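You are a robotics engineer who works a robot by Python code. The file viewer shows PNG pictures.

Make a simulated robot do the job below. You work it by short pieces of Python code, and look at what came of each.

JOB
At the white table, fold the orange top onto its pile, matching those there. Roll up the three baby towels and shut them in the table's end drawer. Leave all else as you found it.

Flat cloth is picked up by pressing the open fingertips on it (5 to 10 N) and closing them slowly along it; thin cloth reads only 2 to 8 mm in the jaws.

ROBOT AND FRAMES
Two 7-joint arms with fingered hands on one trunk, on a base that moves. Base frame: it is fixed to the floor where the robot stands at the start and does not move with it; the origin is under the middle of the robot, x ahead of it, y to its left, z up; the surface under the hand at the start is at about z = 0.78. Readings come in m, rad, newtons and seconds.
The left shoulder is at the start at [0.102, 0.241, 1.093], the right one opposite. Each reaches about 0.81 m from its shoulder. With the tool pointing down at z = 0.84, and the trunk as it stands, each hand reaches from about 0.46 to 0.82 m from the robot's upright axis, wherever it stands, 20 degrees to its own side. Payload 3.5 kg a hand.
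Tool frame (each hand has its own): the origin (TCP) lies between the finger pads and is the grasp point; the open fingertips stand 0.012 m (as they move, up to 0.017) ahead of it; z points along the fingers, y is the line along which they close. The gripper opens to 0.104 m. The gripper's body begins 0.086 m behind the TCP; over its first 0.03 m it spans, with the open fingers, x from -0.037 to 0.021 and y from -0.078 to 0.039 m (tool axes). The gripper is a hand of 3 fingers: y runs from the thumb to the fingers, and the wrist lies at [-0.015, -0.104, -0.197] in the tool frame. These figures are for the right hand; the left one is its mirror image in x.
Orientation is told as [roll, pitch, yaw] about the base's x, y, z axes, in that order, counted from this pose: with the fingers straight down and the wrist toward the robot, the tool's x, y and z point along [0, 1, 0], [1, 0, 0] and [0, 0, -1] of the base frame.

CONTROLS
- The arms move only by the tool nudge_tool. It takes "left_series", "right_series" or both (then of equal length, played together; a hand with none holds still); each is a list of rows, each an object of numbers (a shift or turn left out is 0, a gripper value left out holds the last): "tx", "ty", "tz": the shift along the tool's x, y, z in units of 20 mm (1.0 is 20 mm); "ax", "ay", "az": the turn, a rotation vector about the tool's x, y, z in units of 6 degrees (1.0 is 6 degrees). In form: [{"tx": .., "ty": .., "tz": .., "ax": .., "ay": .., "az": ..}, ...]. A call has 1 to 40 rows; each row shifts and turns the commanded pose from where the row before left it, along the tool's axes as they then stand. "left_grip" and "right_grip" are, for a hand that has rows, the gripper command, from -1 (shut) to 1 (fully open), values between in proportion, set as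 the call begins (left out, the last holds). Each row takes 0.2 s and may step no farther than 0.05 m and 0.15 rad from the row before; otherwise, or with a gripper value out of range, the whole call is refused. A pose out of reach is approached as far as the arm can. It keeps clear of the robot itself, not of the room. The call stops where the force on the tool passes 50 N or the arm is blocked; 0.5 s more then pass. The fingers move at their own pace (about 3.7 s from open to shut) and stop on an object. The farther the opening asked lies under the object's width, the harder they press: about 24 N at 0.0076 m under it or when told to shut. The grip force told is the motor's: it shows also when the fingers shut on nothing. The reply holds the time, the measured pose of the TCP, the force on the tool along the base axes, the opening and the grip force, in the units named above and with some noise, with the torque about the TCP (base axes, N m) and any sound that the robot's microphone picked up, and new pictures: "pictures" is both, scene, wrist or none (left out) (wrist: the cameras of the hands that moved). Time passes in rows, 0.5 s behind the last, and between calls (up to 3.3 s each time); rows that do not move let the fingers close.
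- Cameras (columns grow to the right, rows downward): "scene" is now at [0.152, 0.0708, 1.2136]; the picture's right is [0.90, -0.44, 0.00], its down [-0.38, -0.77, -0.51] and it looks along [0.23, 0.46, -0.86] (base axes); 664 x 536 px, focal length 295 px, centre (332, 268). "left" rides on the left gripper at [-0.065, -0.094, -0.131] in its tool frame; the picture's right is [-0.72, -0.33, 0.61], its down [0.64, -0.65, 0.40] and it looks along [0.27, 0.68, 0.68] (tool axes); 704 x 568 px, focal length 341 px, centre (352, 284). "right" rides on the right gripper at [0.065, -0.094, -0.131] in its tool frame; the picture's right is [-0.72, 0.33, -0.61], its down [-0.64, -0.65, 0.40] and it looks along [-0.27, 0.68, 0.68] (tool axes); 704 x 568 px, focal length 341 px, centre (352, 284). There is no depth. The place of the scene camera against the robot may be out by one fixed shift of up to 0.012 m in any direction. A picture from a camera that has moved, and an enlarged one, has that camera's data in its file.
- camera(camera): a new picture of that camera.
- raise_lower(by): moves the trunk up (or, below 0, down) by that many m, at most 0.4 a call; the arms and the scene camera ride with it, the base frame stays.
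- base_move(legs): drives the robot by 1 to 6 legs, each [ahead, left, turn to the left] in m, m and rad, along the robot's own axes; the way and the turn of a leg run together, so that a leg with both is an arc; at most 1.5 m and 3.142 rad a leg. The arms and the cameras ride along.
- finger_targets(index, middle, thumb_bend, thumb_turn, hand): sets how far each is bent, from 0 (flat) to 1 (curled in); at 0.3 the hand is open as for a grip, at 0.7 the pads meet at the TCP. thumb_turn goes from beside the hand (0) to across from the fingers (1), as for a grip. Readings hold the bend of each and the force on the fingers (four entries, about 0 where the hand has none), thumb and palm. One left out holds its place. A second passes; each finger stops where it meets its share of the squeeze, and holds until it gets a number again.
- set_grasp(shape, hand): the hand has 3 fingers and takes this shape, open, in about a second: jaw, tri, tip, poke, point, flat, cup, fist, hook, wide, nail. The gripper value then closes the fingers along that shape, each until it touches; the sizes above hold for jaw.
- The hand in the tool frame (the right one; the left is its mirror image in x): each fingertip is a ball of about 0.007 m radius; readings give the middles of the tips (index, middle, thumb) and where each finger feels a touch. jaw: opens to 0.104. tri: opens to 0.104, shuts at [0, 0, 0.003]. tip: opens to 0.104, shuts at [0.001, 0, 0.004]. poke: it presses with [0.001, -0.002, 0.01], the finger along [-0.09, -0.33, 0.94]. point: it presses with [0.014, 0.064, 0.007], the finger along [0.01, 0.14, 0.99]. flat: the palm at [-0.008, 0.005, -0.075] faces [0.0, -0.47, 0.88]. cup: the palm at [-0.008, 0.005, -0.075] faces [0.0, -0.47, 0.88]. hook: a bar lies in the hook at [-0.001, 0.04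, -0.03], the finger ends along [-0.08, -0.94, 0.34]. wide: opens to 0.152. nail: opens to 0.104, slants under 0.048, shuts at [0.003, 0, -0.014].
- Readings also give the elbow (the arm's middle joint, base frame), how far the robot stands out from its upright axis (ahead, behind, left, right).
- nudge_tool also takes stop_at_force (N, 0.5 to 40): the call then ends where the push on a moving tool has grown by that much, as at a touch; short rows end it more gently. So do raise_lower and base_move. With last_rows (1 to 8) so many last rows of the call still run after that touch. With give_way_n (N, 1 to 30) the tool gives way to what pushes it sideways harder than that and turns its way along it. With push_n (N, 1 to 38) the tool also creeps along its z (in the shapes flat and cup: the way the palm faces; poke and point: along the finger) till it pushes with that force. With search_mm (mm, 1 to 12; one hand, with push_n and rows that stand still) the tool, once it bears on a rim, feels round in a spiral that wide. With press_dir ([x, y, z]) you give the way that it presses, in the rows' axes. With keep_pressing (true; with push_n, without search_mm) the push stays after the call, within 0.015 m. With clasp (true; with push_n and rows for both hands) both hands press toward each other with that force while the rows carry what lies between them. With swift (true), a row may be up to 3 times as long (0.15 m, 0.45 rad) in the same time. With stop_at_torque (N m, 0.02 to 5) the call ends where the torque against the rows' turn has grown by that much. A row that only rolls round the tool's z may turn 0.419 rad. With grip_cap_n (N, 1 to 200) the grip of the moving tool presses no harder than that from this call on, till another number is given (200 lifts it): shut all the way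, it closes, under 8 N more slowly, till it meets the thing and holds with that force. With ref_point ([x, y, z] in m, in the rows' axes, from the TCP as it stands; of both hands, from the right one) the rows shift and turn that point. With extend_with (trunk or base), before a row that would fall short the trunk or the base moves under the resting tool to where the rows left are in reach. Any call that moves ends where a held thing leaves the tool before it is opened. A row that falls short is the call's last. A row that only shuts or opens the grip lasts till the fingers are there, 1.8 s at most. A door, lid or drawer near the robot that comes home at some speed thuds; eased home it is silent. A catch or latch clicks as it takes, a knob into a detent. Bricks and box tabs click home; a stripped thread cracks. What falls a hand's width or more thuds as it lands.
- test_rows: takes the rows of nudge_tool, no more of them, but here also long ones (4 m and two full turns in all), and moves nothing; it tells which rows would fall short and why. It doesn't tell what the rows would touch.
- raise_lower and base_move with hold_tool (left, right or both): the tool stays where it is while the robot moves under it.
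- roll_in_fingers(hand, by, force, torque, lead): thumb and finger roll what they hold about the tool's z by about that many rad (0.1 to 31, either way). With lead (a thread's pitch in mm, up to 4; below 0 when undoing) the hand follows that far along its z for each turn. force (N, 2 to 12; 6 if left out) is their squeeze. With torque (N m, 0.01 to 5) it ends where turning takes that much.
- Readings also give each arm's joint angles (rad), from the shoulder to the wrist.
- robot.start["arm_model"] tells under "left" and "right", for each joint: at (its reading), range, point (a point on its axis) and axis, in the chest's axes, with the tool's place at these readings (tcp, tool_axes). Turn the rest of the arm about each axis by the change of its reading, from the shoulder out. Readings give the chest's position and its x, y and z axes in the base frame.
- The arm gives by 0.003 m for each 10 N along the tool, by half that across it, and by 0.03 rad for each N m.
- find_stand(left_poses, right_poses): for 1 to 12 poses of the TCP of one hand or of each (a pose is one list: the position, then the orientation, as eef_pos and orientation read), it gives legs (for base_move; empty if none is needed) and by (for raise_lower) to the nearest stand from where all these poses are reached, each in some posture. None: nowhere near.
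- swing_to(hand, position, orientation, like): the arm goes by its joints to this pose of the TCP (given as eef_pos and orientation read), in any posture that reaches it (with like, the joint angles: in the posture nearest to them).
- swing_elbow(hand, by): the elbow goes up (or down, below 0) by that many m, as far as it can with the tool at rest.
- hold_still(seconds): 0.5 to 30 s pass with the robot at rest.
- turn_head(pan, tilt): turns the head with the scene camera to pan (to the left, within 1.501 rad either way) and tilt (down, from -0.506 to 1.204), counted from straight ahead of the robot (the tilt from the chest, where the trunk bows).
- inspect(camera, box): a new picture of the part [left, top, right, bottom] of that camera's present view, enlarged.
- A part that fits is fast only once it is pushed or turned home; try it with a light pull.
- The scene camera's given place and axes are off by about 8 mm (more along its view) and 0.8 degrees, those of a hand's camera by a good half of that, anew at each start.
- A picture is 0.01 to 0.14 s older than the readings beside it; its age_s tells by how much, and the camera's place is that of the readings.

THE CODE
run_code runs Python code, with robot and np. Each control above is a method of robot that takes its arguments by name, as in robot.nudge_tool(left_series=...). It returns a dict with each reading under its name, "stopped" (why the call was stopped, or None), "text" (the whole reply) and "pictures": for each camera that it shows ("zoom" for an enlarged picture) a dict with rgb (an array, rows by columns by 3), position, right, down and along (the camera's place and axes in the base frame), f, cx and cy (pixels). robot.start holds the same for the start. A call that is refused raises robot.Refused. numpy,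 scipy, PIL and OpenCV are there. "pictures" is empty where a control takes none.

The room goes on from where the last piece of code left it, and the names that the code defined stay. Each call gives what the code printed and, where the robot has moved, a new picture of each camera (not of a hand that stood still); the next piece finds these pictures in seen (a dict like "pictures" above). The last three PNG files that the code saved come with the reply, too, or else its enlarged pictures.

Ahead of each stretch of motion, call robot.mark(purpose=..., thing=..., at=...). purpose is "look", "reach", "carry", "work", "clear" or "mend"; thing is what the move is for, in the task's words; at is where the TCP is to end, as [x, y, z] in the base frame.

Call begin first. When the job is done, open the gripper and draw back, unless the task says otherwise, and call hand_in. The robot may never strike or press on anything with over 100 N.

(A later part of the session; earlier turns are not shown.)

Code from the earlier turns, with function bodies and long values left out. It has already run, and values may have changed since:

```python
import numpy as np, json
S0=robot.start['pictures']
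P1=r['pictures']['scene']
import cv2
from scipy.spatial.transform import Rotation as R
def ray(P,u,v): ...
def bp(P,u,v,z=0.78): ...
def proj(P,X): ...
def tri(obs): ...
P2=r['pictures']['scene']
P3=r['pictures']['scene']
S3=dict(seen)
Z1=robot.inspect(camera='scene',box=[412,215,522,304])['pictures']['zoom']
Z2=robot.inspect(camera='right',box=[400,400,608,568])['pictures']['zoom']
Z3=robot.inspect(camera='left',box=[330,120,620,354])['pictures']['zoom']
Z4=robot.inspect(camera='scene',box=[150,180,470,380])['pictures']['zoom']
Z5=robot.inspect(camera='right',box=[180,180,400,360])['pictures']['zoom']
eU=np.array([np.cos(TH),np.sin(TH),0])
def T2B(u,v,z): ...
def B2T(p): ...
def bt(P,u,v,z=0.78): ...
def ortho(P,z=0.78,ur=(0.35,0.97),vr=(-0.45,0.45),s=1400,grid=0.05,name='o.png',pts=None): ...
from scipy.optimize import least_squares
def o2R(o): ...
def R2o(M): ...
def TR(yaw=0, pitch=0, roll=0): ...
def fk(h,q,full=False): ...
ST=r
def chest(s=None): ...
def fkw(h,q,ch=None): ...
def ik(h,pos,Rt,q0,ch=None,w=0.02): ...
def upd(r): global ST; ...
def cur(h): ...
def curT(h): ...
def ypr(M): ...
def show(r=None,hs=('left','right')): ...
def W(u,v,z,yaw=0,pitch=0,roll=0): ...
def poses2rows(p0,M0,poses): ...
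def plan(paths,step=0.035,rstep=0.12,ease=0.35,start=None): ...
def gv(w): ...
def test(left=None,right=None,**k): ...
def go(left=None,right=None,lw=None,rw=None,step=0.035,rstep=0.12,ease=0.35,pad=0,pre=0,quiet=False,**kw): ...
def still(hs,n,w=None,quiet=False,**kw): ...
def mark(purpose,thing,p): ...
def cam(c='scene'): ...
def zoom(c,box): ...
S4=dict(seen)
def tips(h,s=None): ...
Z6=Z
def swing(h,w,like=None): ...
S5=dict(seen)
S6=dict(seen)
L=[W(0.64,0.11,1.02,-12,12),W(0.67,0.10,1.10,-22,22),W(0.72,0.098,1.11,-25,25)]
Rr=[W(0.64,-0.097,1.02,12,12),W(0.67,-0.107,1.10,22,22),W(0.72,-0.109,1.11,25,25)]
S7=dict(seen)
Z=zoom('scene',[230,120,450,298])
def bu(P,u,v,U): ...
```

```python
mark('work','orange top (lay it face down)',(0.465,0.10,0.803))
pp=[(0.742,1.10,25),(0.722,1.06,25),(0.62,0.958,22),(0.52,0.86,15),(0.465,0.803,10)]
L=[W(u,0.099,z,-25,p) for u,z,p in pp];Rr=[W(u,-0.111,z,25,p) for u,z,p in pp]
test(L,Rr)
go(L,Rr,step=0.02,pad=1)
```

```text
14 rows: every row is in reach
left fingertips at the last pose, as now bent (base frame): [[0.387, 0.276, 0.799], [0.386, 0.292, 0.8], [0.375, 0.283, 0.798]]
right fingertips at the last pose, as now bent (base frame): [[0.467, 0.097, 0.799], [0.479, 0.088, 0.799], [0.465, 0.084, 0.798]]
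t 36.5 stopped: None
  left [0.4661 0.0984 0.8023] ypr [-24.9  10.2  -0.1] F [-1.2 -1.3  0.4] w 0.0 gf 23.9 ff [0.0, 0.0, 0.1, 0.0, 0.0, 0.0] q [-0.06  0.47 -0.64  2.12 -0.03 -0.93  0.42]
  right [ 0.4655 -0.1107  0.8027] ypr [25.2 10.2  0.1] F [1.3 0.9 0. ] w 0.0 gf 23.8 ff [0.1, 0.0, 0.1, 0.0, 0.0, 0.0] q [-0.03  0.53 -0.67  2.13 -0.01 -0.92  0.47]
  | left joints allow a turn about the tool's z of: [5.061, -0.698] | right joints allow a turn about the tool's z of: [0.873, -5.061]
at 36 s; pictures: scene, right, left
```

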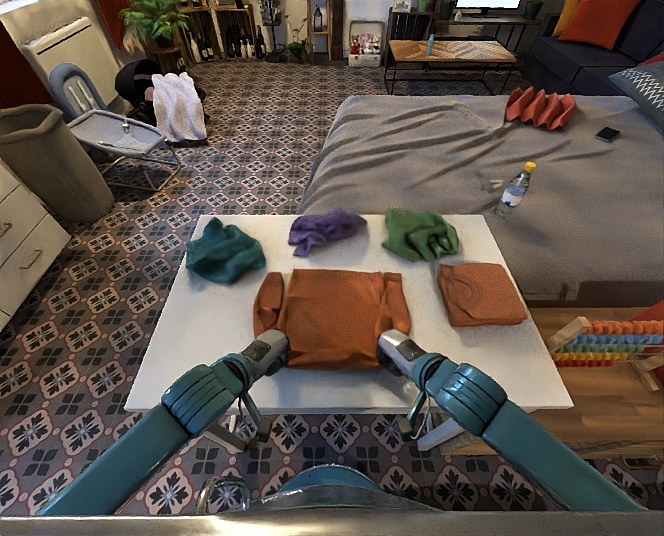

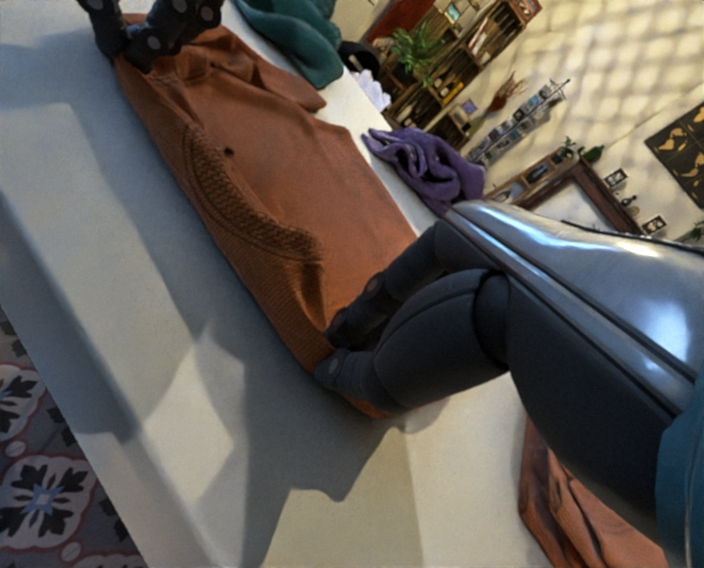

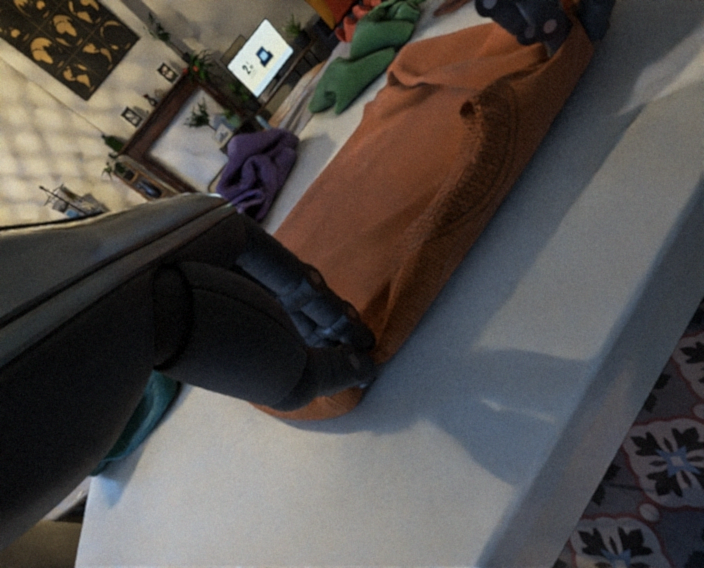

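```python
mark('clear','orange top',(0.47,0.20,0.90))
still(['left','right'],5,w=0.03)
go([W(0.462,0.105,0.84,-25,10),W(0.47,0.20,0.90,-30,5)],[W(0.462,-0.117,0.84,25,10),W(0.47,-0.21,0.90,30,5)],step=0.03)
Z=zoom('scene',[235,245,435,406]);Z8=Z
ortho(Z,z=0.783,ur=(0.37,0.80),vr=(-0.25,0.25),s=2000,name='o.png')
```

```text
t 38.4 stopped: None
  left [0.466  0.0987 0.8023] ypr [-24.9  10.2  -0.1] F [-1.3  0.3  0.5] w 0.0313 gf 0.1 ff [0.0, 0.0, 0.1, 0.1, 0.0, 0.0] q [-0.06  0.47 -0.64  2.12 -0.03 -0.93  0.42]
  right [ 0.4655 -0.1109  0.8028] ypr [25.3 10.2  0.1] F [ 1.1 -0.3  0.1] w 0.0306 gf 0.0 ff [0.1, 0.0, 0.0, 0.0, 0.1, 0.1] q [-0.03  0.53 -0.67  2.13 -0.01 -0.92  0.47]
  | left joints allow a turn about the tool's z of: [5.061, -0.698] | right joints allow a turn about the tool's z of: [0.873, -5.061]
t 40.1 stopped: None
  left [0.4702 0.1994 0.9004] ypr [-30.2   5.1  -0.1] F [-1.2 -0.1  0.3] w 0.0313 gf 0.1 ff [0.0, 0.0, 0.0, 0.0, 0.1, 0.0] q [ 0.02  0.86 -0.36  2.39  0.56 -1.11  0.32]
  right [ 0.4704 -0.2106  0.9001] ypr [29.9  5.2 -0.1] F [ 1.  -0.  -0.4] w 0.0306 gf 0.1 ff [0.0, 0.0, 0.0, 0.0, 0.0, 0.1] q [ 0.05  0.96 -0.42  2.39  0.56 -1.04  0.4 ]
  | left joints allow a turn about the tool's z of: [4.538, -1.571] | right joints allow a turn about the tool's z of: [1.571, -4.538]
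at 40 s; pictures: scene, right, left, o.png
```

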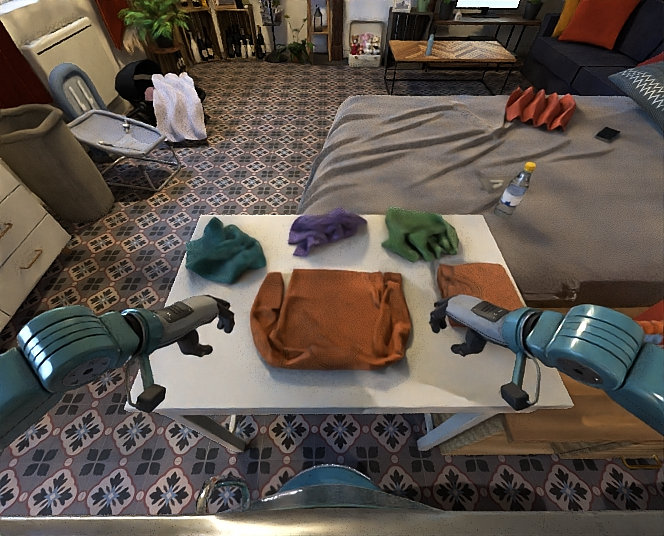

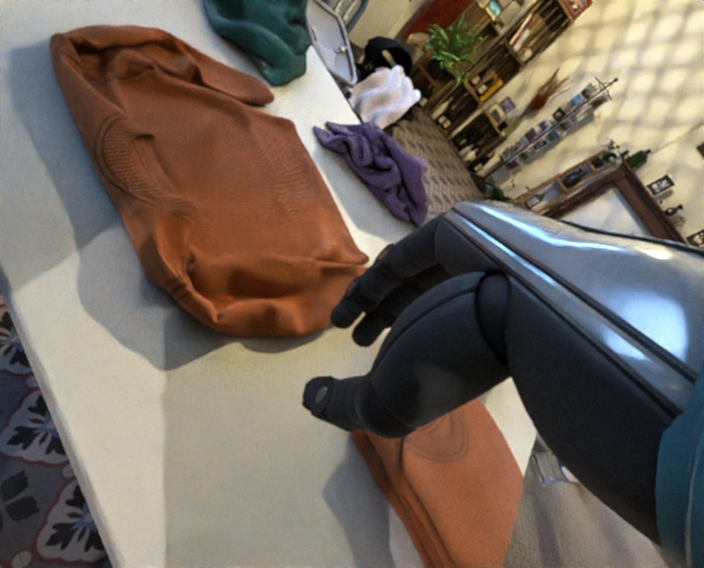

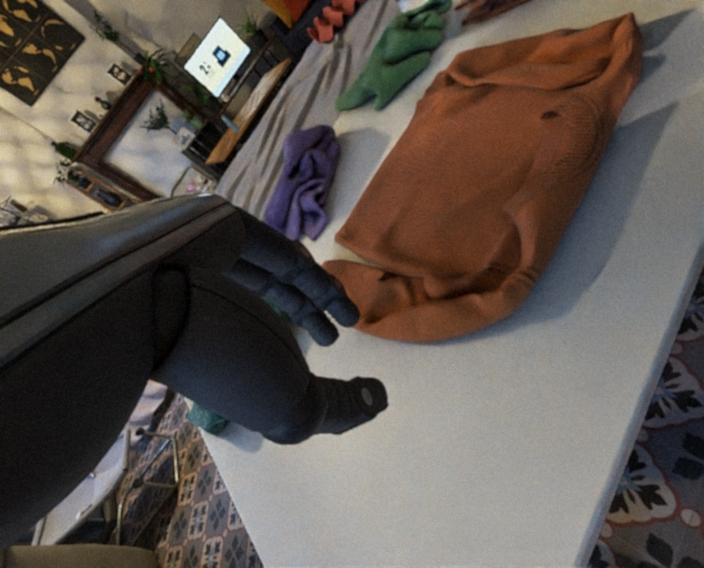

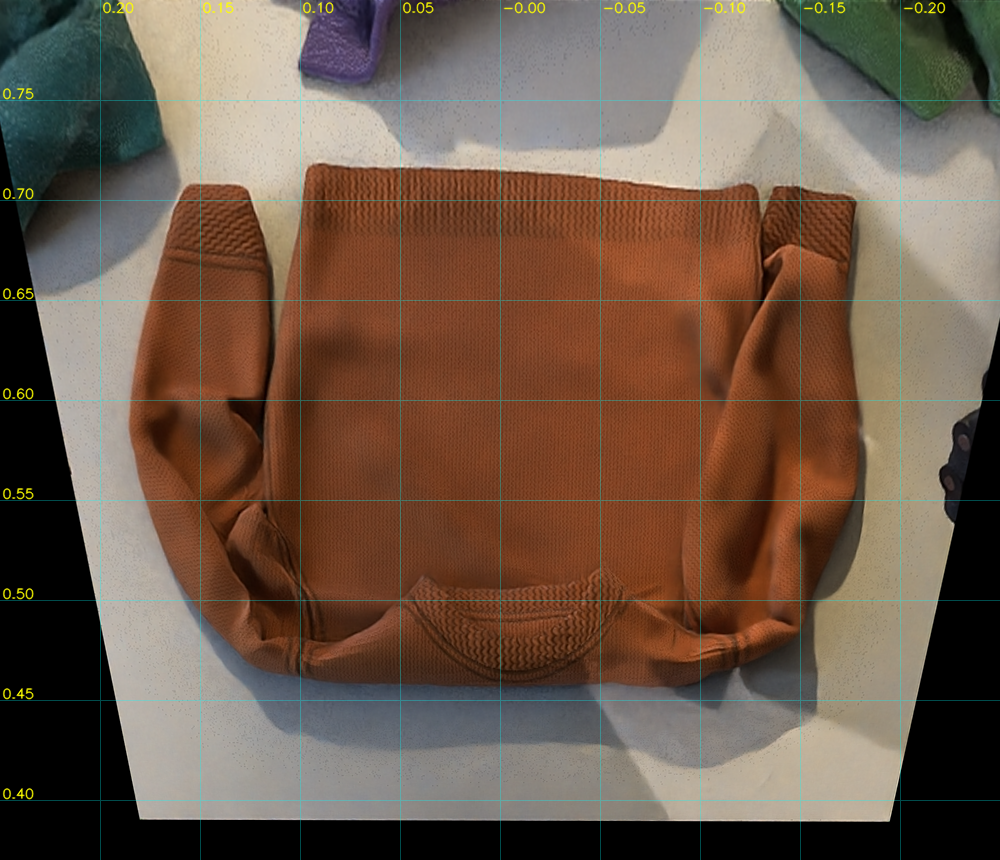

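```python
S8=dict(seen)
ZL=zoom('left',[440,20,660,197]);ZR=zoom('right',[40,80,240,241]);ZS=zoom('scene',[275,305,390,398])
```

```text
at 40 s; pictures: 040_zoom.png, 041_zoom.png, 042_zoom.png
```

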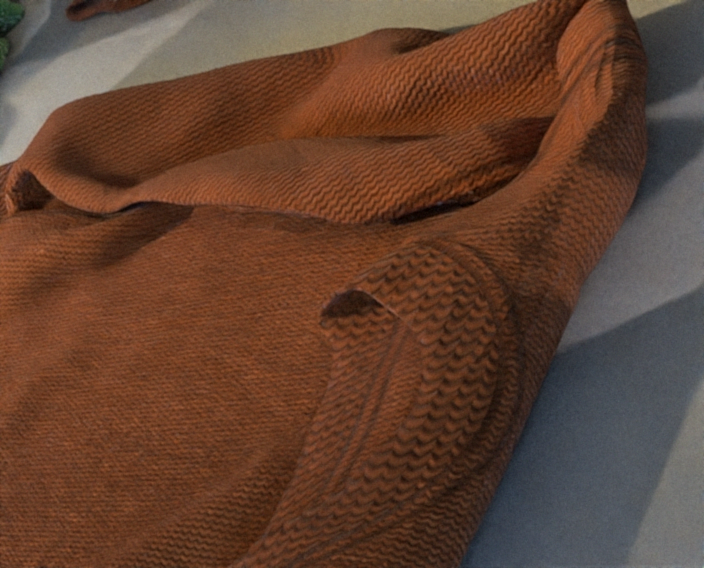

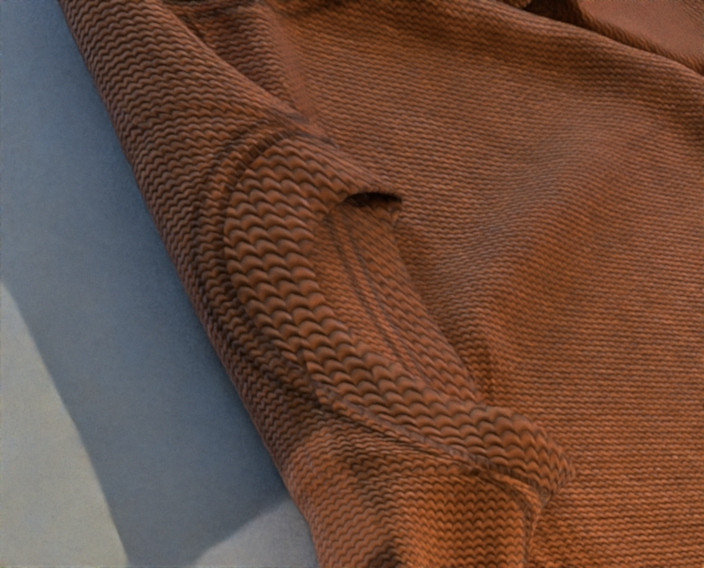

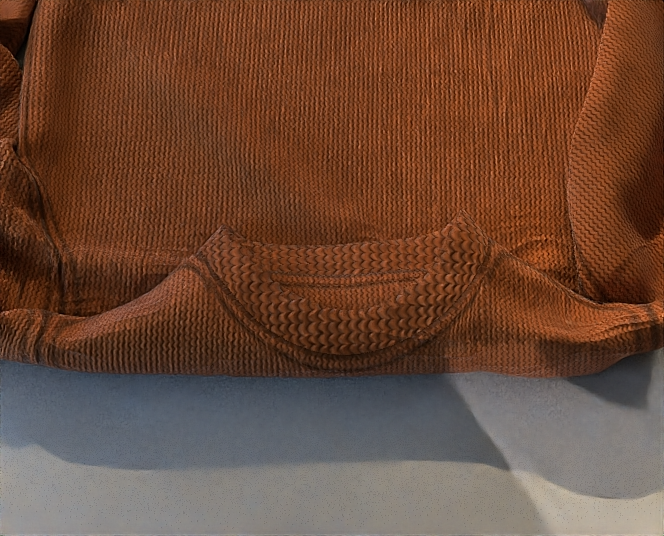

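```python
for n,obs in dict(tipR=[(ZL,321,320),(ZR,576,471),(ZS,463,210)],tipL=[(ZR,401,198),(ZS,222,223)],innerR=[(ZL,405,322),(ZS,425,278)],innerL=[(ZR,330,210),(ZS,268,279)]).items():
    X,e=tri(obs);print(n,B2T(X).round(4),e)
for z in (0.785,0.79,0.795,0.80):
    print(z,'tipR',bt(ZL,321,320,z).round(3),bt(ZR,576,471,z).round(3),bt(ZS,463,210,z).round(3))
# hem corners (on the table) as a check of the cameras
X,e=tri([(S8['left'],336,241),(S8['right'],291,119),(S8['scene'],294,269)]);print('hemL',B2T(X).round(4),e)
print(bt(S8['left'],336,241,.783),bt(S8['right'],291,119,.783),bt(S8['scene'],294,269,.783))
# fold silhouette
for z in (0.785,0.79,0.795,0.80):
    print(z,'fold',bt(ZL,520,440,z).round(3),bt(ZR,205,330,z).round(3),bt(ZS,330,376,z).round(3))
```

```text
tipR [ 0.5124 -0.0532  0.7946] [array([6.5, 8.5]), array([ 12.4, -11. ]), array([6.3, 3.3])]
tipL [0.512  0.0384 0.7805] [array([13.2,  0.1]), array([-1.8,  8. ])]
innerR [ 0.4822 -0.0352  0.8095] [array([ 1.2, -0.1]), array([-0.1, -0.7])]
innerL [0.4858 0.0203 0.7921] [array([14.2, -0.1]), array([-1.5,  8. ])]
0.785 tipR [ 0.523 -0.067  0.785] [ 0.515 -0.05   0.785] [ 0.518 -0.052  0.785]
0.79 tipR [ 0.519 -0.062  0.79 ] [ 0.511 -0.053  0.79 ] [ 0.516 -0.051  0.79 ]
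0.795 tipR [ 0.515 -0.056  0.795] [ 0.508 -0.056  0.795] [ 0.514 -0.051  0.795]
0.8 tipR [ 0.512 -0.051  0.8  ] [ 0.504 -0.06   0.8  ] [ 0.511 -0.05   0.8  ]
hemL [0.7135 0.095  0.7871] [array([2.4, 0.8]), array([ 2.2, -1. ]), array([-0.4,  0. ])]
[0.72600428 0.09273304 0.783     ] [0.71378794 0.09728285 0.783     ] [0.71694613 0.09469522 0.783     ]
0.785 fold [ 0.456 -0.018  0.785] [ 0.449 -0.01   0.785] [ 0.457 -0.002  0.785]
0.79 fold [ 0.454 -0.013  0.79 ] [ 0.447 -0.014  0.79 ] [ 0.455 -0.002  0.79 ]
0.795 fold [ 0.452 -0.009  0.795] [ 0.445 -0.018  0.795] [ 0.453 -0.002  0.795]
0.8 fold [ 0.449 -0.004  0.8  ] [ 0.443 -0.023  0.8  ] [ 0.451 -0.002  0.8  ]
at 40 s; pictures: none, as the robot has not moved
```

```python
views=[('scene',S0['scene']),('left',S0['left']),('right',S0['right']),('scene',P1),('scene',P2),('scene',P3),('left',S3['left']),('right',S3['right']),('scene',S4['scene']),('left',S4['left']),('right',S4['right']),('right',S5['right']),('left',S6['left']),('right',S6['right']),('scene',Z4),('scene',Z6),('right',Z5),('left',Z3),('scene',Z1),('right',Z2),('left',S7['left']),('right',S7['right']),('left',S8['left']),('right',S8['right']),('scene',S8['scene']),('scene',Z8),('left',ZL),('right',ZR),('scene',ZS)]
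sift=cv2.SIFT_create(4000,contrastThreshold=0.02)
feats=[]
for c,P in views:
    g=cv2.cvtColor(np.ascontiguousarray(P['rgb']),cv2.COLOR_RGB2GRAY)
    k,d=sift.detectAndCompute(g,None);feats.append((np.array([x.pt for x in k])+0.5,d))
def camdirs(P,uv):
    d=np.c_[(uv[:,0]-P['cx'])/P['f'],(uv[:,1]-P['cy'])/P['f'],np.ones(len(uv))];return d/np.linalg.norm(d,axis=1)[:,None]
def CM(P): return np.array([P['right'],P['down'],P['along']]).T
def resid(o1,d1,o2,d2):
    b=o2-o1
    a=(d1*d2).sum(1);p=d1@b;q=d2@b;den=np.maximum(1-a*a,1e-9)
    t1=(p-a*q)/den;t2=(a*p-q)/den
    n1=np.cross(d1,b);n2=np.cross(d2,b)
    e=(np.cross(d1,d2)@b)/np.sqrt((n1**2).sum(1)+(n2**2).sum(1)+1e-12)
    return e,t1,t2
bf=cv2.BFMatcher();MT=[]
for i in range(len(views)):
    for j in range(i+1,len(views)):
        Pi,Pj=views[i][1],views[j][1]
        if np.linalg.norm(Pi['position']-Pj['position'])<0.03: continue
        m=[a for a,b in bf.knnMatch(feats[i][1],feats[j][1],k=2) if a.distance<0.72*b.distance]
        if len(m)<4: continue
        u1=feats[i][0][[a.queryIdx for a in m]];u2=feats[j][0][[a.trainIdx for a in m]]
        c1,c2=camdirs(Pi,u1),camdirs(Pj,u2)
        e,t1,t2=resid(Pi['position'],c1@CM(Pi).T,Pj['position'],c2@CM(Pj).T)
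        X=Pi['position']+t1[:,None]*(c1@CM(Pi).T)
        ok=(abs(e)<0.025)&(t1>0.1)&(t2>0.1)&(t1<12)&(X[:,2]>-0.4)&(np.linalg.norm(u1-u2,axis=1)>3)
        if ok.sum()>=4:
            idx=np.where(ok)[0][:80];MT.append((i,j,c1[idx],c2[idx]))
print(len(MT),sum(len(m[2]) for m in MT))
CI={'scene':0,'left':1,'right':2}
def corr(c,P,x):
    p=x[6*CI[c]:6*CI[c]+6];M=CM(P)
    return P['position']+M@p[:3],M@R.from_rotvec(p[3:]).as_matrix()
def fres(x):
    cs=[corr(c,P,x) for c,P in views];out=[]
    for i,j,c1,c2 in MT:
        e,_,_=resid(cs[i][0],c1@cs[i][1].T,cs[j][0],c2@cs[j][1].T);out.append(e/0.0015)
    return np.concatenate(out)
sig=np.r_[[.006,.006,.008],[.009]*3,[.003]*3,[.005]*3,[.003]*3,[.005]*3]
s=least_squares(lambda x:np.r_[fres(x),x/sig],np.zeros(18),loss='soft_l1')
s=least_squares(lambda x:np.r_[fres(x),x/sig],s.x,loss='cauchy')
XC=s.x;print((XC.reshape(3,6)*1000).round(1));print(np.median(abs(fres(XC*0))),np.median(abs(fres(XC))))
print((np.sqrt(np.diag(np.linalg.inv(s.jac.T@s.jac))).reshape(3,6)*1000).round(1))
def fix(c,P):
    o,M=corr(c,P,XC);Q=dict(P);Q.update(position=o,right=M[:,0],down=M[:,1],along=M[:,2]);return Q
fL,fR,fS=fix('left',ZL),fix('right',ZR),fix('scene',ZS)
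for n,obs in dict(tipR=[(fL,321,320),(fR,576,471),(fS,463,210)],tipL=[(fR,401,198),(fS,222,223)],innerR=[(fL,405,322),(fS,425,278)],innerL=[(fR,330,210),(fS,268,279)],hemL=[(fix('left',S8['left']),336,241),(fix('right',S8['right']),291,119),(fix('scene',S8['scene']),294,269)],neck=[(fix('right',S4['right']),217,308),(fix('right',S3['right']),266.5,241.5),(fix('scene',Z6),276,113),(fix('left',S6['left']),413,223)]).items():
    X,e=tri(obs);print(n,B2T(X).round(4),e)
```

```text
200 5726
[[ -5.9  -0.3 -10.2   2.4   8.6   0.9]
 [  0.2   2.8   3.9   7.7   5.4   1.8]
 [  0.3  -4.1  -0.1   3.1   5.    5.7]]
1.4802003515269986 0.45955071996010505
[[0.6 1.  1.2 0.5 0.5 0.4]
 [1.1 0.6 1.  0.5 0.5 0.3]
 [0.8 0.9 1.  0.5 0.5 0.4]]
tipR [ 0.5116 -0.0511  0.7973] [array([-0. ,  0.6]), array([ 0.5, -0.8]), array([0.7, 0.3])]
tipL [0.5104 0.0386 0.7881] [array([3.9, 0.1]), array([-0.5,  2.1])]
innerR [ 0.482  -0.035   0.8071] [array([ 1.5, -0.1]), array([-0.2, -0.9])]
innerL [0.4843 0.0208 0.7993] [array([3. , 0.1]), array([-0.3,  1.5])]
hemL [0.7114 0.0949 0.7916] [array([-1.1, -0.8]), array([0.1, 0.9]), array([-0.4,  0.5])]
neck [0.7364 0.0913 0.7838] [array([0.6, 0.1]), array([-0. , -0.1]), array([0.5, 1.2]), array([-1.4,  0.2])]
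at 40 s; pictures: none, as the robot has not moved
```

```python
def cam(c='scene'): return fix(c,robot.camera(camera=c)['pictures'][c])
def zoom(c,box): return fix(c,robot.inspect(camera=c,box=[int(x) for x in box])['pictures']['zoom'])
def snap(): return {c:fix(c,P) for c,P in seen.items() if c in CI}
def zbox(P,ur,vr,z=0.78):
    q=proj(P,np.array([T2B(u,v,z) for u in ur for v in vr]));lo=q.min(0);hi=q.max(0);H,Wd=P['rgb'].shape[:2]
    c=(lo+hi)/2;w=max(hi[0]-lo[0],(hi[1]-lo[1])*Wd/H);w=min(w,Wd);h=w*H/Wd
    c=np.clip(c,[w/2,h/2],[Wd-w/2,H-h/2]);return [c[0]-w/2,c[1]-h/2,c[0]+w/2,c[1]+h/2]
def top(ur=(0.36,0.78),vr=(-0.26,0.26),z=0.785,name='o.png',s=None,pts=None,grid=0.05):
    P=cam('scene');Z=zoom('scene',zbox(P,ur,vr,z))
    ortho(Z,z=z,ur=ur,vr=vr,s=s or int(1000/max(vr[1]-vr[0],(ur[1]-ur[0])*1.1)),name=name,pts=pts,grid=grid);return Z
mark('reach','orange top (collar)',(0.496,-0.025,0.8015))
Rr=[W(0.49,-0.07,0.86,15,0),W(0.496,-0.025,0.825,10,0),W(0.496,-0.025,0.8015,10,0)]
test(None,Rr+[W(0.46,-0.02,0.84,15,10),W(0.405,-0.02,0.80,25,20)])
go(None,Rr,step=0.025)
zoom('right',[230,260,450,437])
```

```text
12 rows: every row is in reach
right fingertips at the last pose, as now bent (base frame): [[0.386, 0.171, 0.803], [0.398, 0.16, 0.803], [0.362, 0.134, 0.789]]
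t 42.7 stopped: None
  right [ 0.495  -0.0247  0.8005] ypr [ 9.9 -0.3 -0.2] F [0.6 0.1 0.9] w 0.0306 gf 0.0 ff [0.1, 0.0, 0.0, 0.0, 0.0, 0.0] q [ 0.25  0.18 -0.87  1.88 -0.19 -1.36  0.74]
  | right joints allow a turn about the tool's z of: [0.524, -4.014]
at 43 s; pictures: scene, right, 045_zoom.png
```

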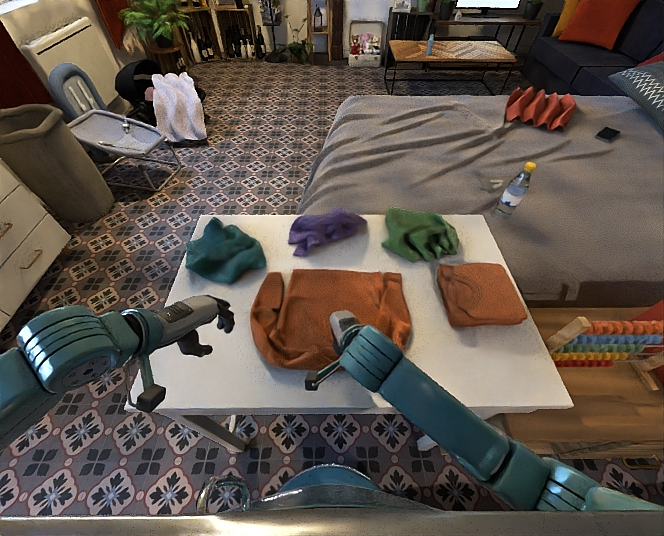

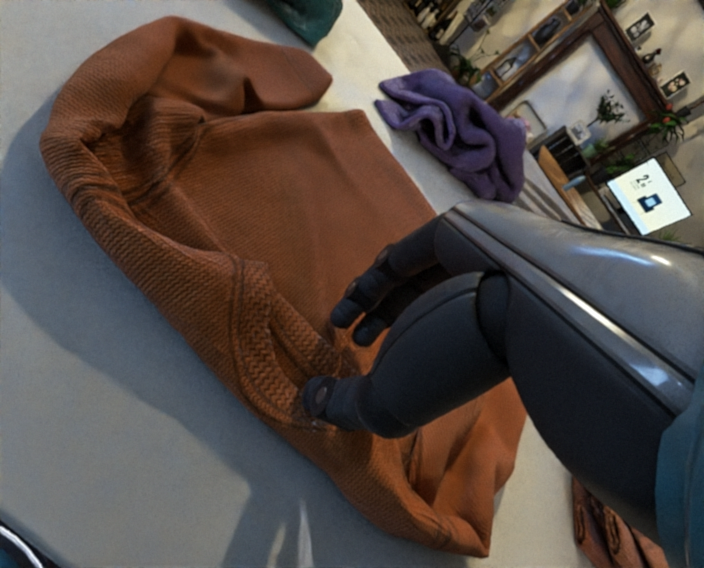

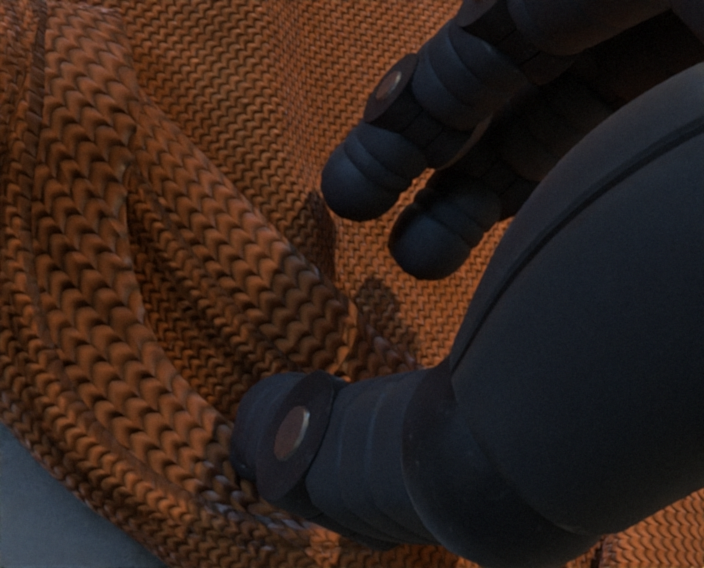

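```python
mark('work','orange top (turn the collar out)',(0.47,-0.022,0.835))
go(None,[W(0.495,-0.0247,0.7983,10,0)],rw=0,pad=7)
print(ST['right_fingertips'])
Za=zoom('right',[230,260,450,437])
go(None,[W(0.489,-0.024,0.817,12,3),W(0.465,-0.022,0.835,15,8)],step=0.015)
```

```text
t 44.8 stopped: None
  right [ 0.495  -0.0247  0.7981] ypr [10.4 -0.2  0.4] F [ 0.6 -0.6  0.4] w 0.0 gf 24.1 ff [0.0, 0.0, 0.1, 0.0, 0.1, 0.1] q [ 0.25  0.18 -0.87  1.88 -0.18 -1.34  0.74]
  | right joints allow a turn about the tool's z of: [0.524, -4.014]
[[0.0061, 0.0009, 0.0041], [-0.0109, -0.0006, 0.0039], [-0.0002, -0.0058, 0.0039]]
t 46.4 stopped: None
  right [ 0.4643 -0.0212  0.8357] ypr [15.   8.3 -0.2] F [ 0.9 -0.2 -0.3] w 0.0 gf 3.2 ff [0.0, 0.1, 0.0, 0.1, 0.0, 0.0] q [ 0.17  0.28 -0.96  2.1  -0.32 -1.32  0.75]
  | right joints allow a turn about the tool's z of: [0.524, -4.887]
at 47 s; pictures: scene, right, 048_zoom.png
```

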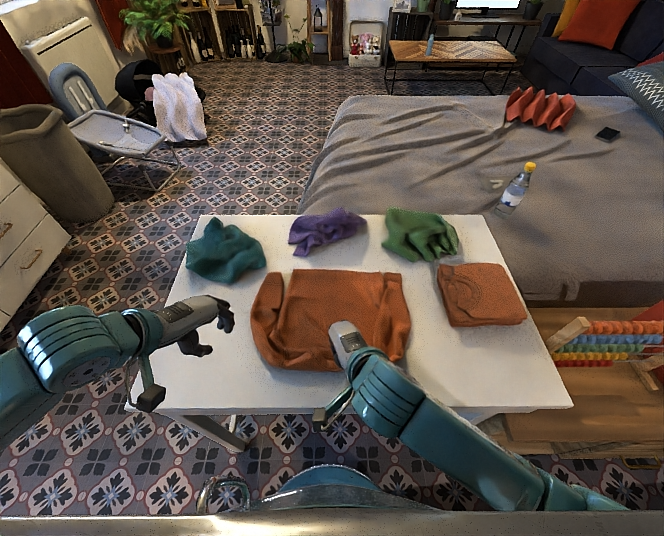

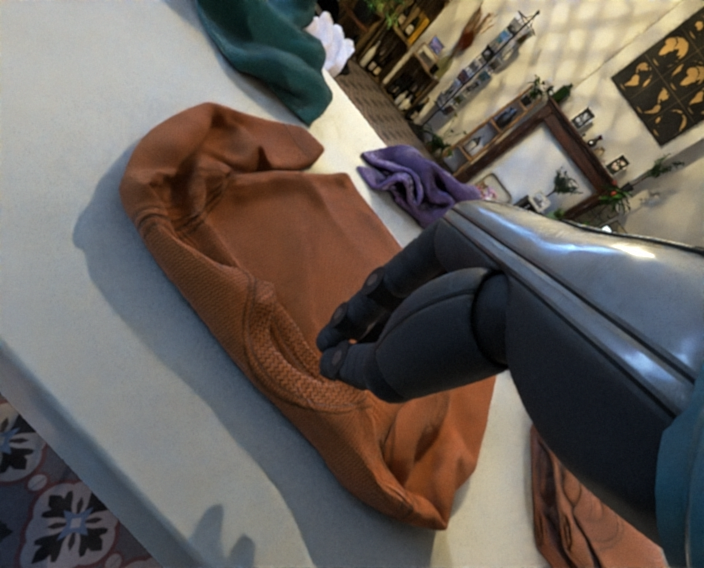

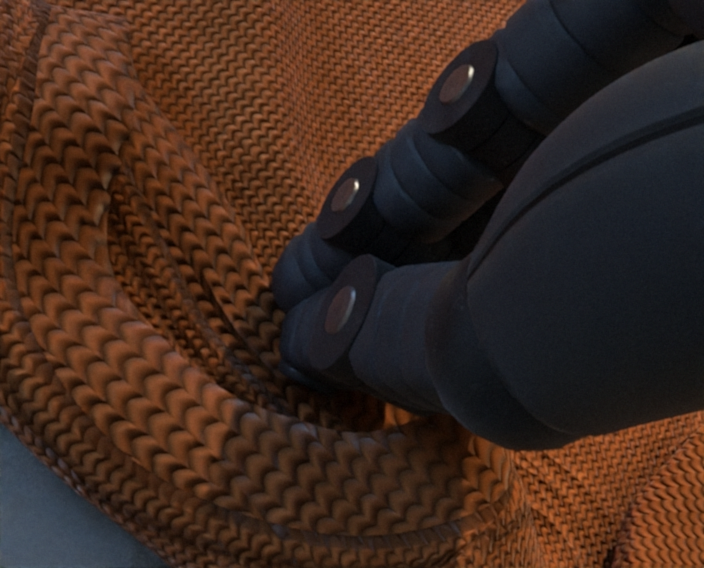

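```python
print(ST['right_fingertips'])
ZL=zoom('left',[470,30,660,183]);ZR=zoom('right',[200,250,470,468])
```

```text
[[0.0058, 0.0045, 0.0043], [-0.0121, 0.002, 0.0033], [-0.0007, -0.0045, 0.003]]
at 47 s; pictures: 051_zoom.png, 052_zoom.png
```

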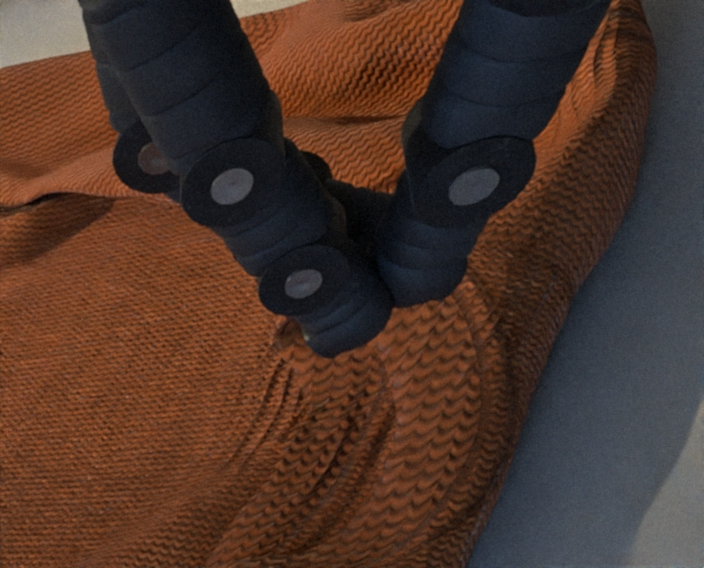

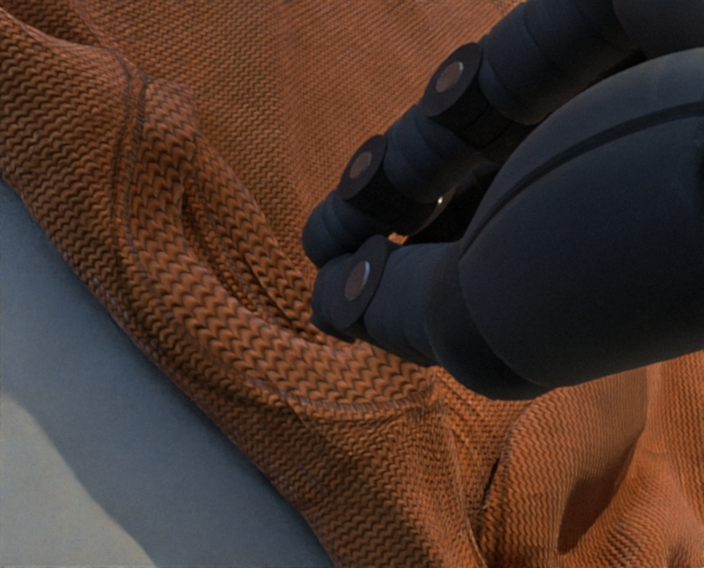

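```python
def gap(h):
    t=np.array(ST[h+'_fingertips']);return np.round([np.linalg.norm(t[0]-t[2]),np.linalg.norm(t[1]-t[2])],4)
def pinch(hs,n=6,rows=6,close=9):
    still(hs,rows,push_n=n,quiet=True);z=[curT(h)[2] for h in hs]
    still(hs,close,w=0,push_n=n)
    print('  z pressed',np.round(z,4),'gaps',[gap(h) for h in hs])
mark('mend','orange top (collar)',(0.494,-0.046,0.797))
go(None,[W(0.485,-0.04,0.835,45,0),W(0.494,-0.046,0.822,62,0),W(0.494,-0.046,0.801,62,0)],rw=0.028,step=0.015)
pinch(['right'],3,rows=5,close=7)
Za=zoom('right',[230,260,450,437])
go(None,[W(0.488,-0.046,0.815,60,0)],step=0.012);print(gap('right'))
```

```text
t 49.0 stopped: None
  right [ 0.4946 -0.0465  0.8003] ypr [61.9 -0.2  0.1] F [ 1.8 -0.3 -0.2] w 0.0272 gf 0.1 ff [0.0, 0.0, 0.0, 0.0, 0.0, 0.0] q [ 0.55  0.52 -1.01  1.83  0.72 -0.99 -0.1 ]
  | right joints allow a turn about the tool's z of: [1.571, -3.142]
t 53.8 stopped: None
  right [ 0.4939 -0.0457  0.7956] ypr [61.9 -0.1  0.1] F [ 1.4 -0.6  3.9] w 0.0 gf 23.9 ff [0.0, 0.0, 0.1, 0.1, 0.0, 0.0] q [ 0.54  0.51 -1.01  1.81  0.71 -0.97 -0.11]
  | right joints allow a turn about the tool's z of: [1.571, -3.142]
  z pressed [0.7947] gaps [array([0.0129, 0.0157])]
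t 54.5 stopped: None
  right [ 0.488  -0.0471  0.8134] ypr [60.  -0.1  0.1] F [ 2.1 -0.3 -0.7] w 0.0 gf 24.1 ff [0.0, 0.1, 0.1, 0.0, 0.1, 0.0] q [ 0.53  0.53 -1.    1.9   0.67 -1.03 -0.04]
  | right joints allow a turn about the tool's z of: [1.571, -3.316]
[0.0121 0.0141]
at 55 s; pictures: scene, right, 056_zoom.png
```

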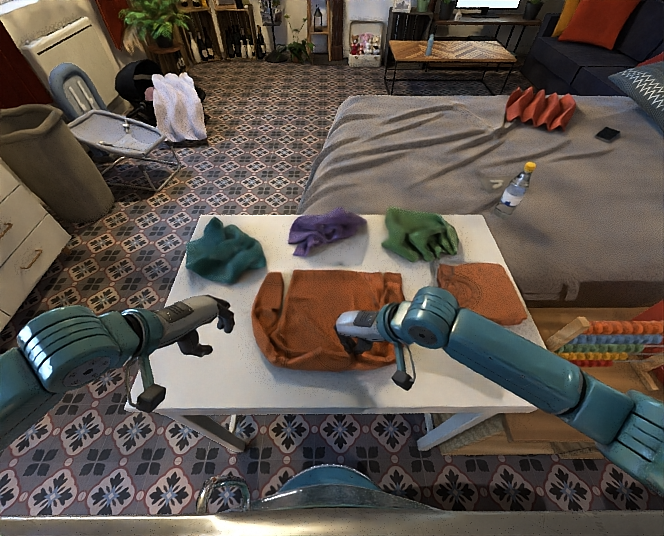

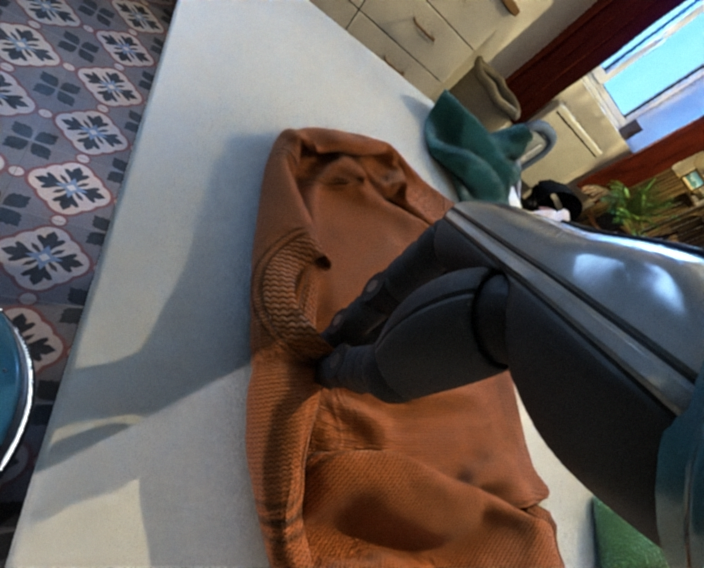

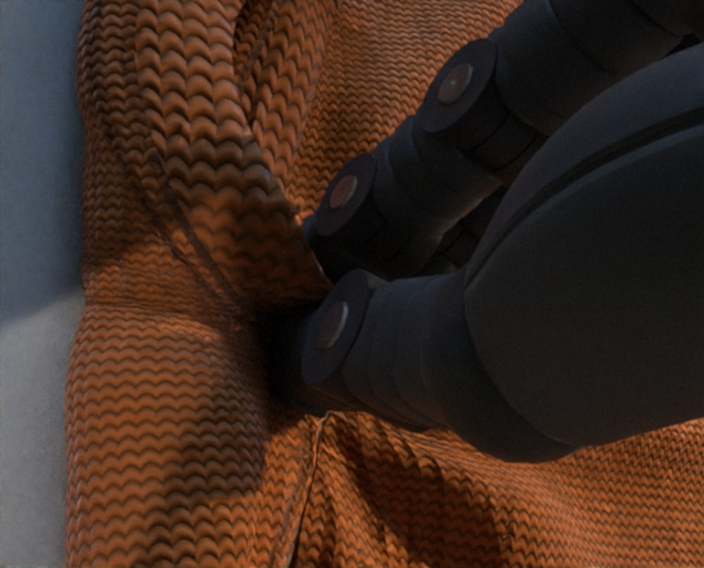

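```python
go(None,[W(0.47,-0.046,0.83,60,0)],step=0.012);print(gap('right'))
ZL=zoom('left',[420,0,680,210]);ZS=zoom('scene',[275,295,400,396])
```

```text
t 55.6 stopped: None
  right [ 0.4707 -0.0455  0.8303] ypr [60.  -0.   0.1] F [ 2.1 -0.6 -0.9] w 0.0 gf 23.8 ff [0.0, 0.1, 0.0, 0.0, 0.1, 0.0] q [ 0.51  0.55 -0.99  2.    0.64 -1.09  0.02]
  | right joints allow a turn about the tool's z of: [1.571, -3.491]
[0.0121 0.0141]
at 56 s; pictures: scene, right, 060_zoom.png, 061_zoom.png
```

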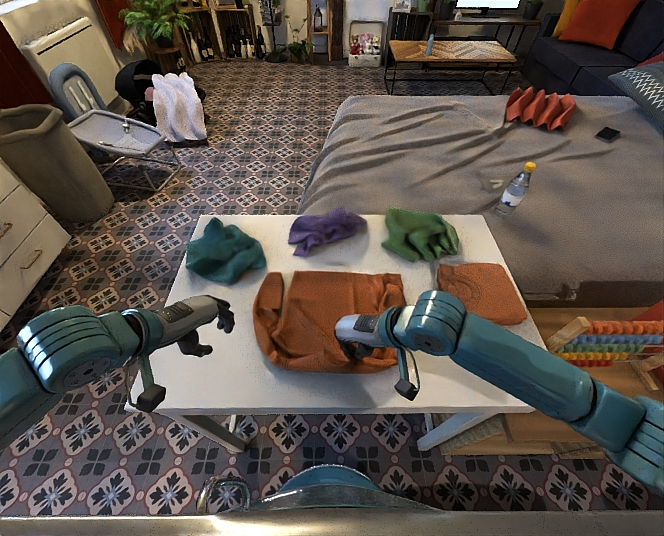

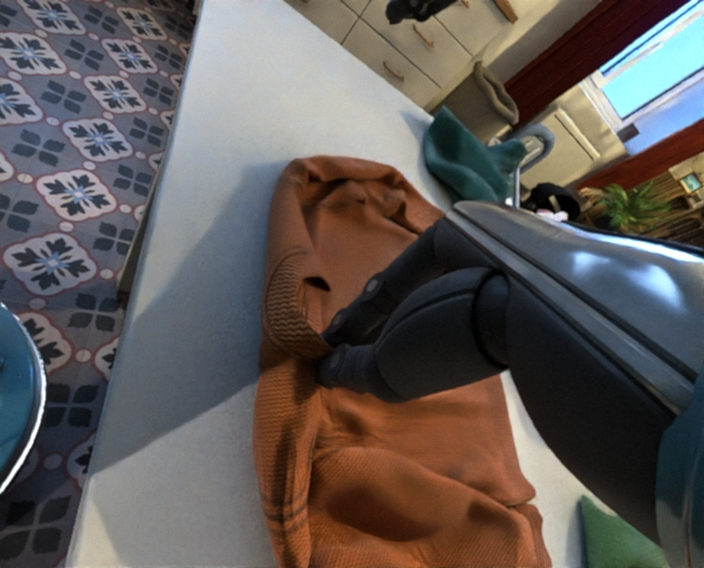

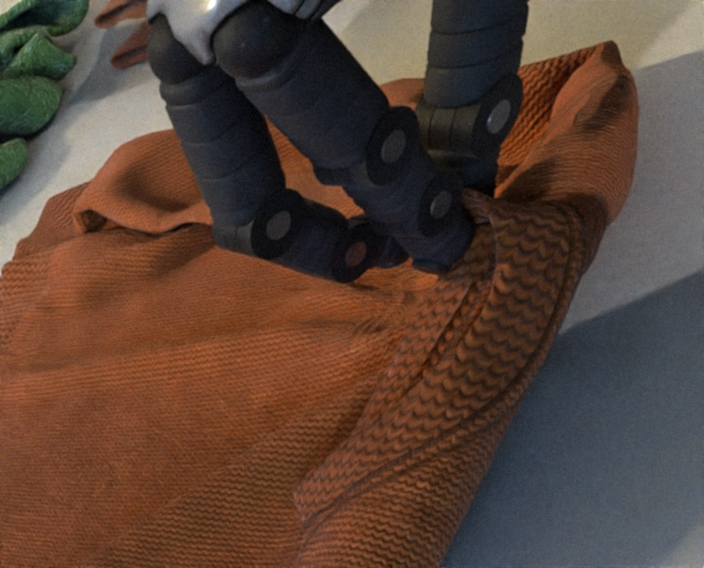

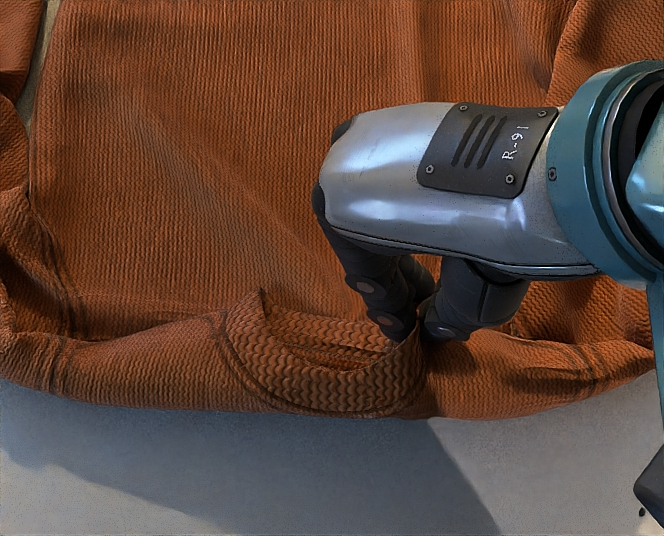

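```python
print(ST['right_bend'],ST['right_fingertips'])
mark('mend','orange top (free the back layer)',(0.47,-0.046,0.83))
r=upd(robot.finger_targets(middle=0.5,hand='right'));show(r,('right',));print(ST['right_bend'],ST['right_fingertips'],gap('right'))
ZL=zoom('left',[420,0,680,210]);ZS=zoom('scene',[275,295,400,396])
```

```text
[0.7, 0.71, 0.7, 1.0] [[0.0059, 0.0009, 0.0042], [-0.0096, 0.0024, 0.0037], [-0.0011, -0.0089, 0.0035]]
t 56.7 stopped: None
  right [ 0.47   -0.0454  0.8306] ypr [60. -0.  0.] F [ 1.9 -0.6 -0.4] w 0.0092 gf 0.1 ff [0.1, 0.0, 0.0, 0.1, 0.0, 0.0] q [ 0.51  0.55 -0.99  2.    0.64 -1.09  0.02]
[0.74, 0.5, 0.74, 1.0] [[0.0052, -0.0076, 0.0002], [-0.0103, 0.0329, 0.0036], [-0.0048, 0.013, -0.0047]] [0.0234 0.0223]
at 57 s; pictures: scene, right, 064_zoom.png, 065_zoom.png
```

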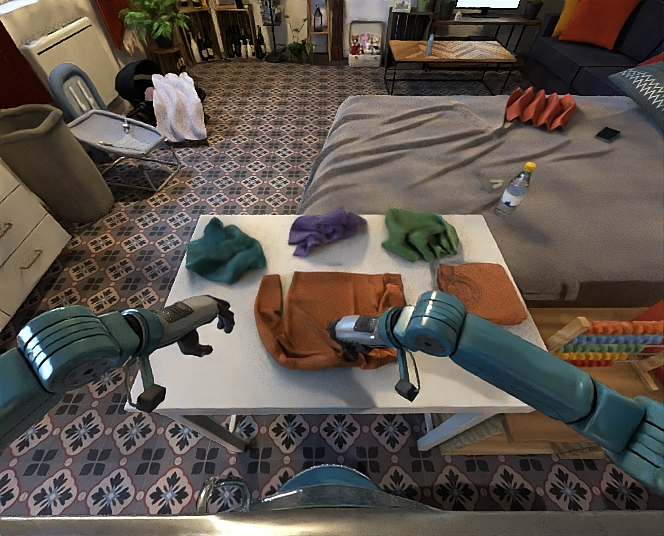

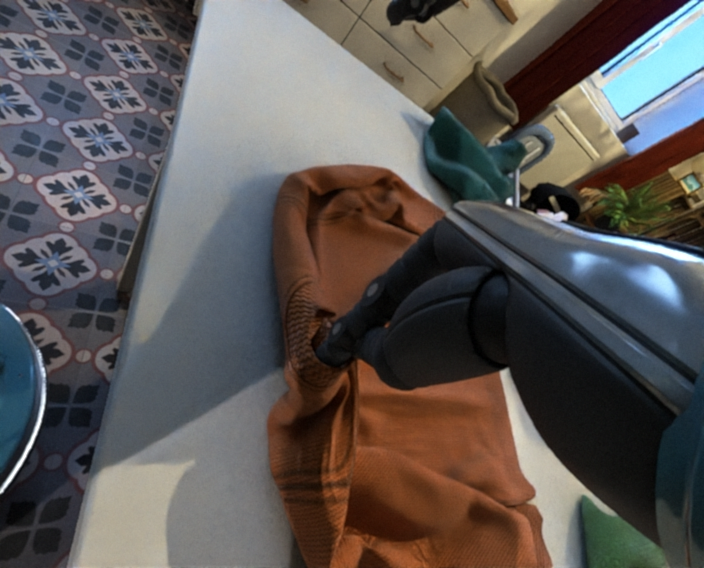

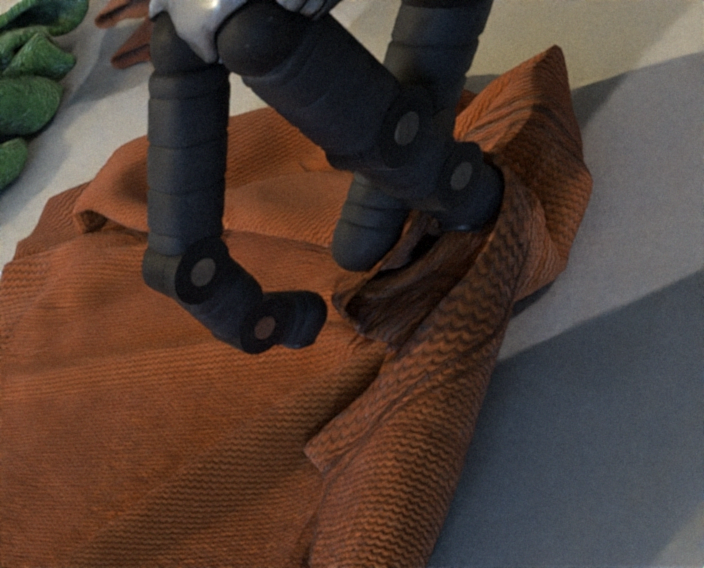

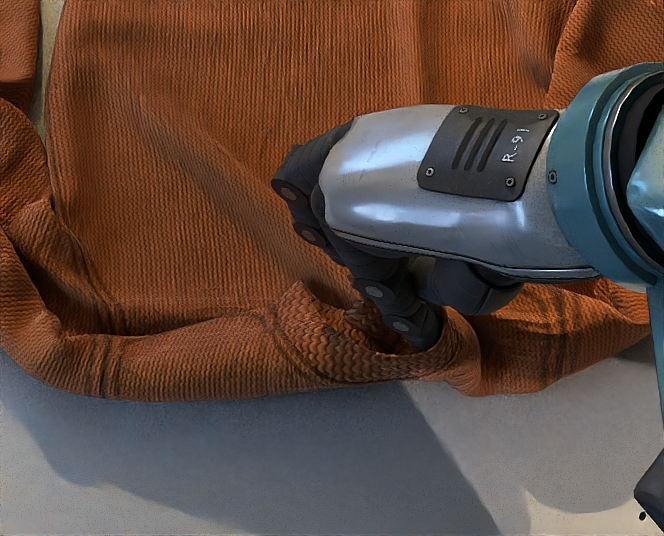

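```python
mark('mend','orange top (turn the collar out)',(0.43,-0.045,0.825))
go(None,[W(0.435,-0.045,0.826,60,0)],step=0.012);print(gap('right'))
ZL=zoom('left',[420,0,700,226]);ZS=top()
```

```text
t 58.3 stopped: None
  right [ 0.4355 -0.0455  0.8256] ypr [60. -0.  0.] F [ 2.5 -0.4 -0.7] w 0.0092 gf 0.0 ff [0.0, 0.1, 0.0, 0.0, 0.1, 0.0] q [ 0.43  0.58 -1.01  2.1   0.55 -1.09  0.08]
  | right joints allow a turn about the tool's z of: [1.396, -3.84]
[0.0234 0.0223]
at 58 s; pictures: scene, right, o.png
```

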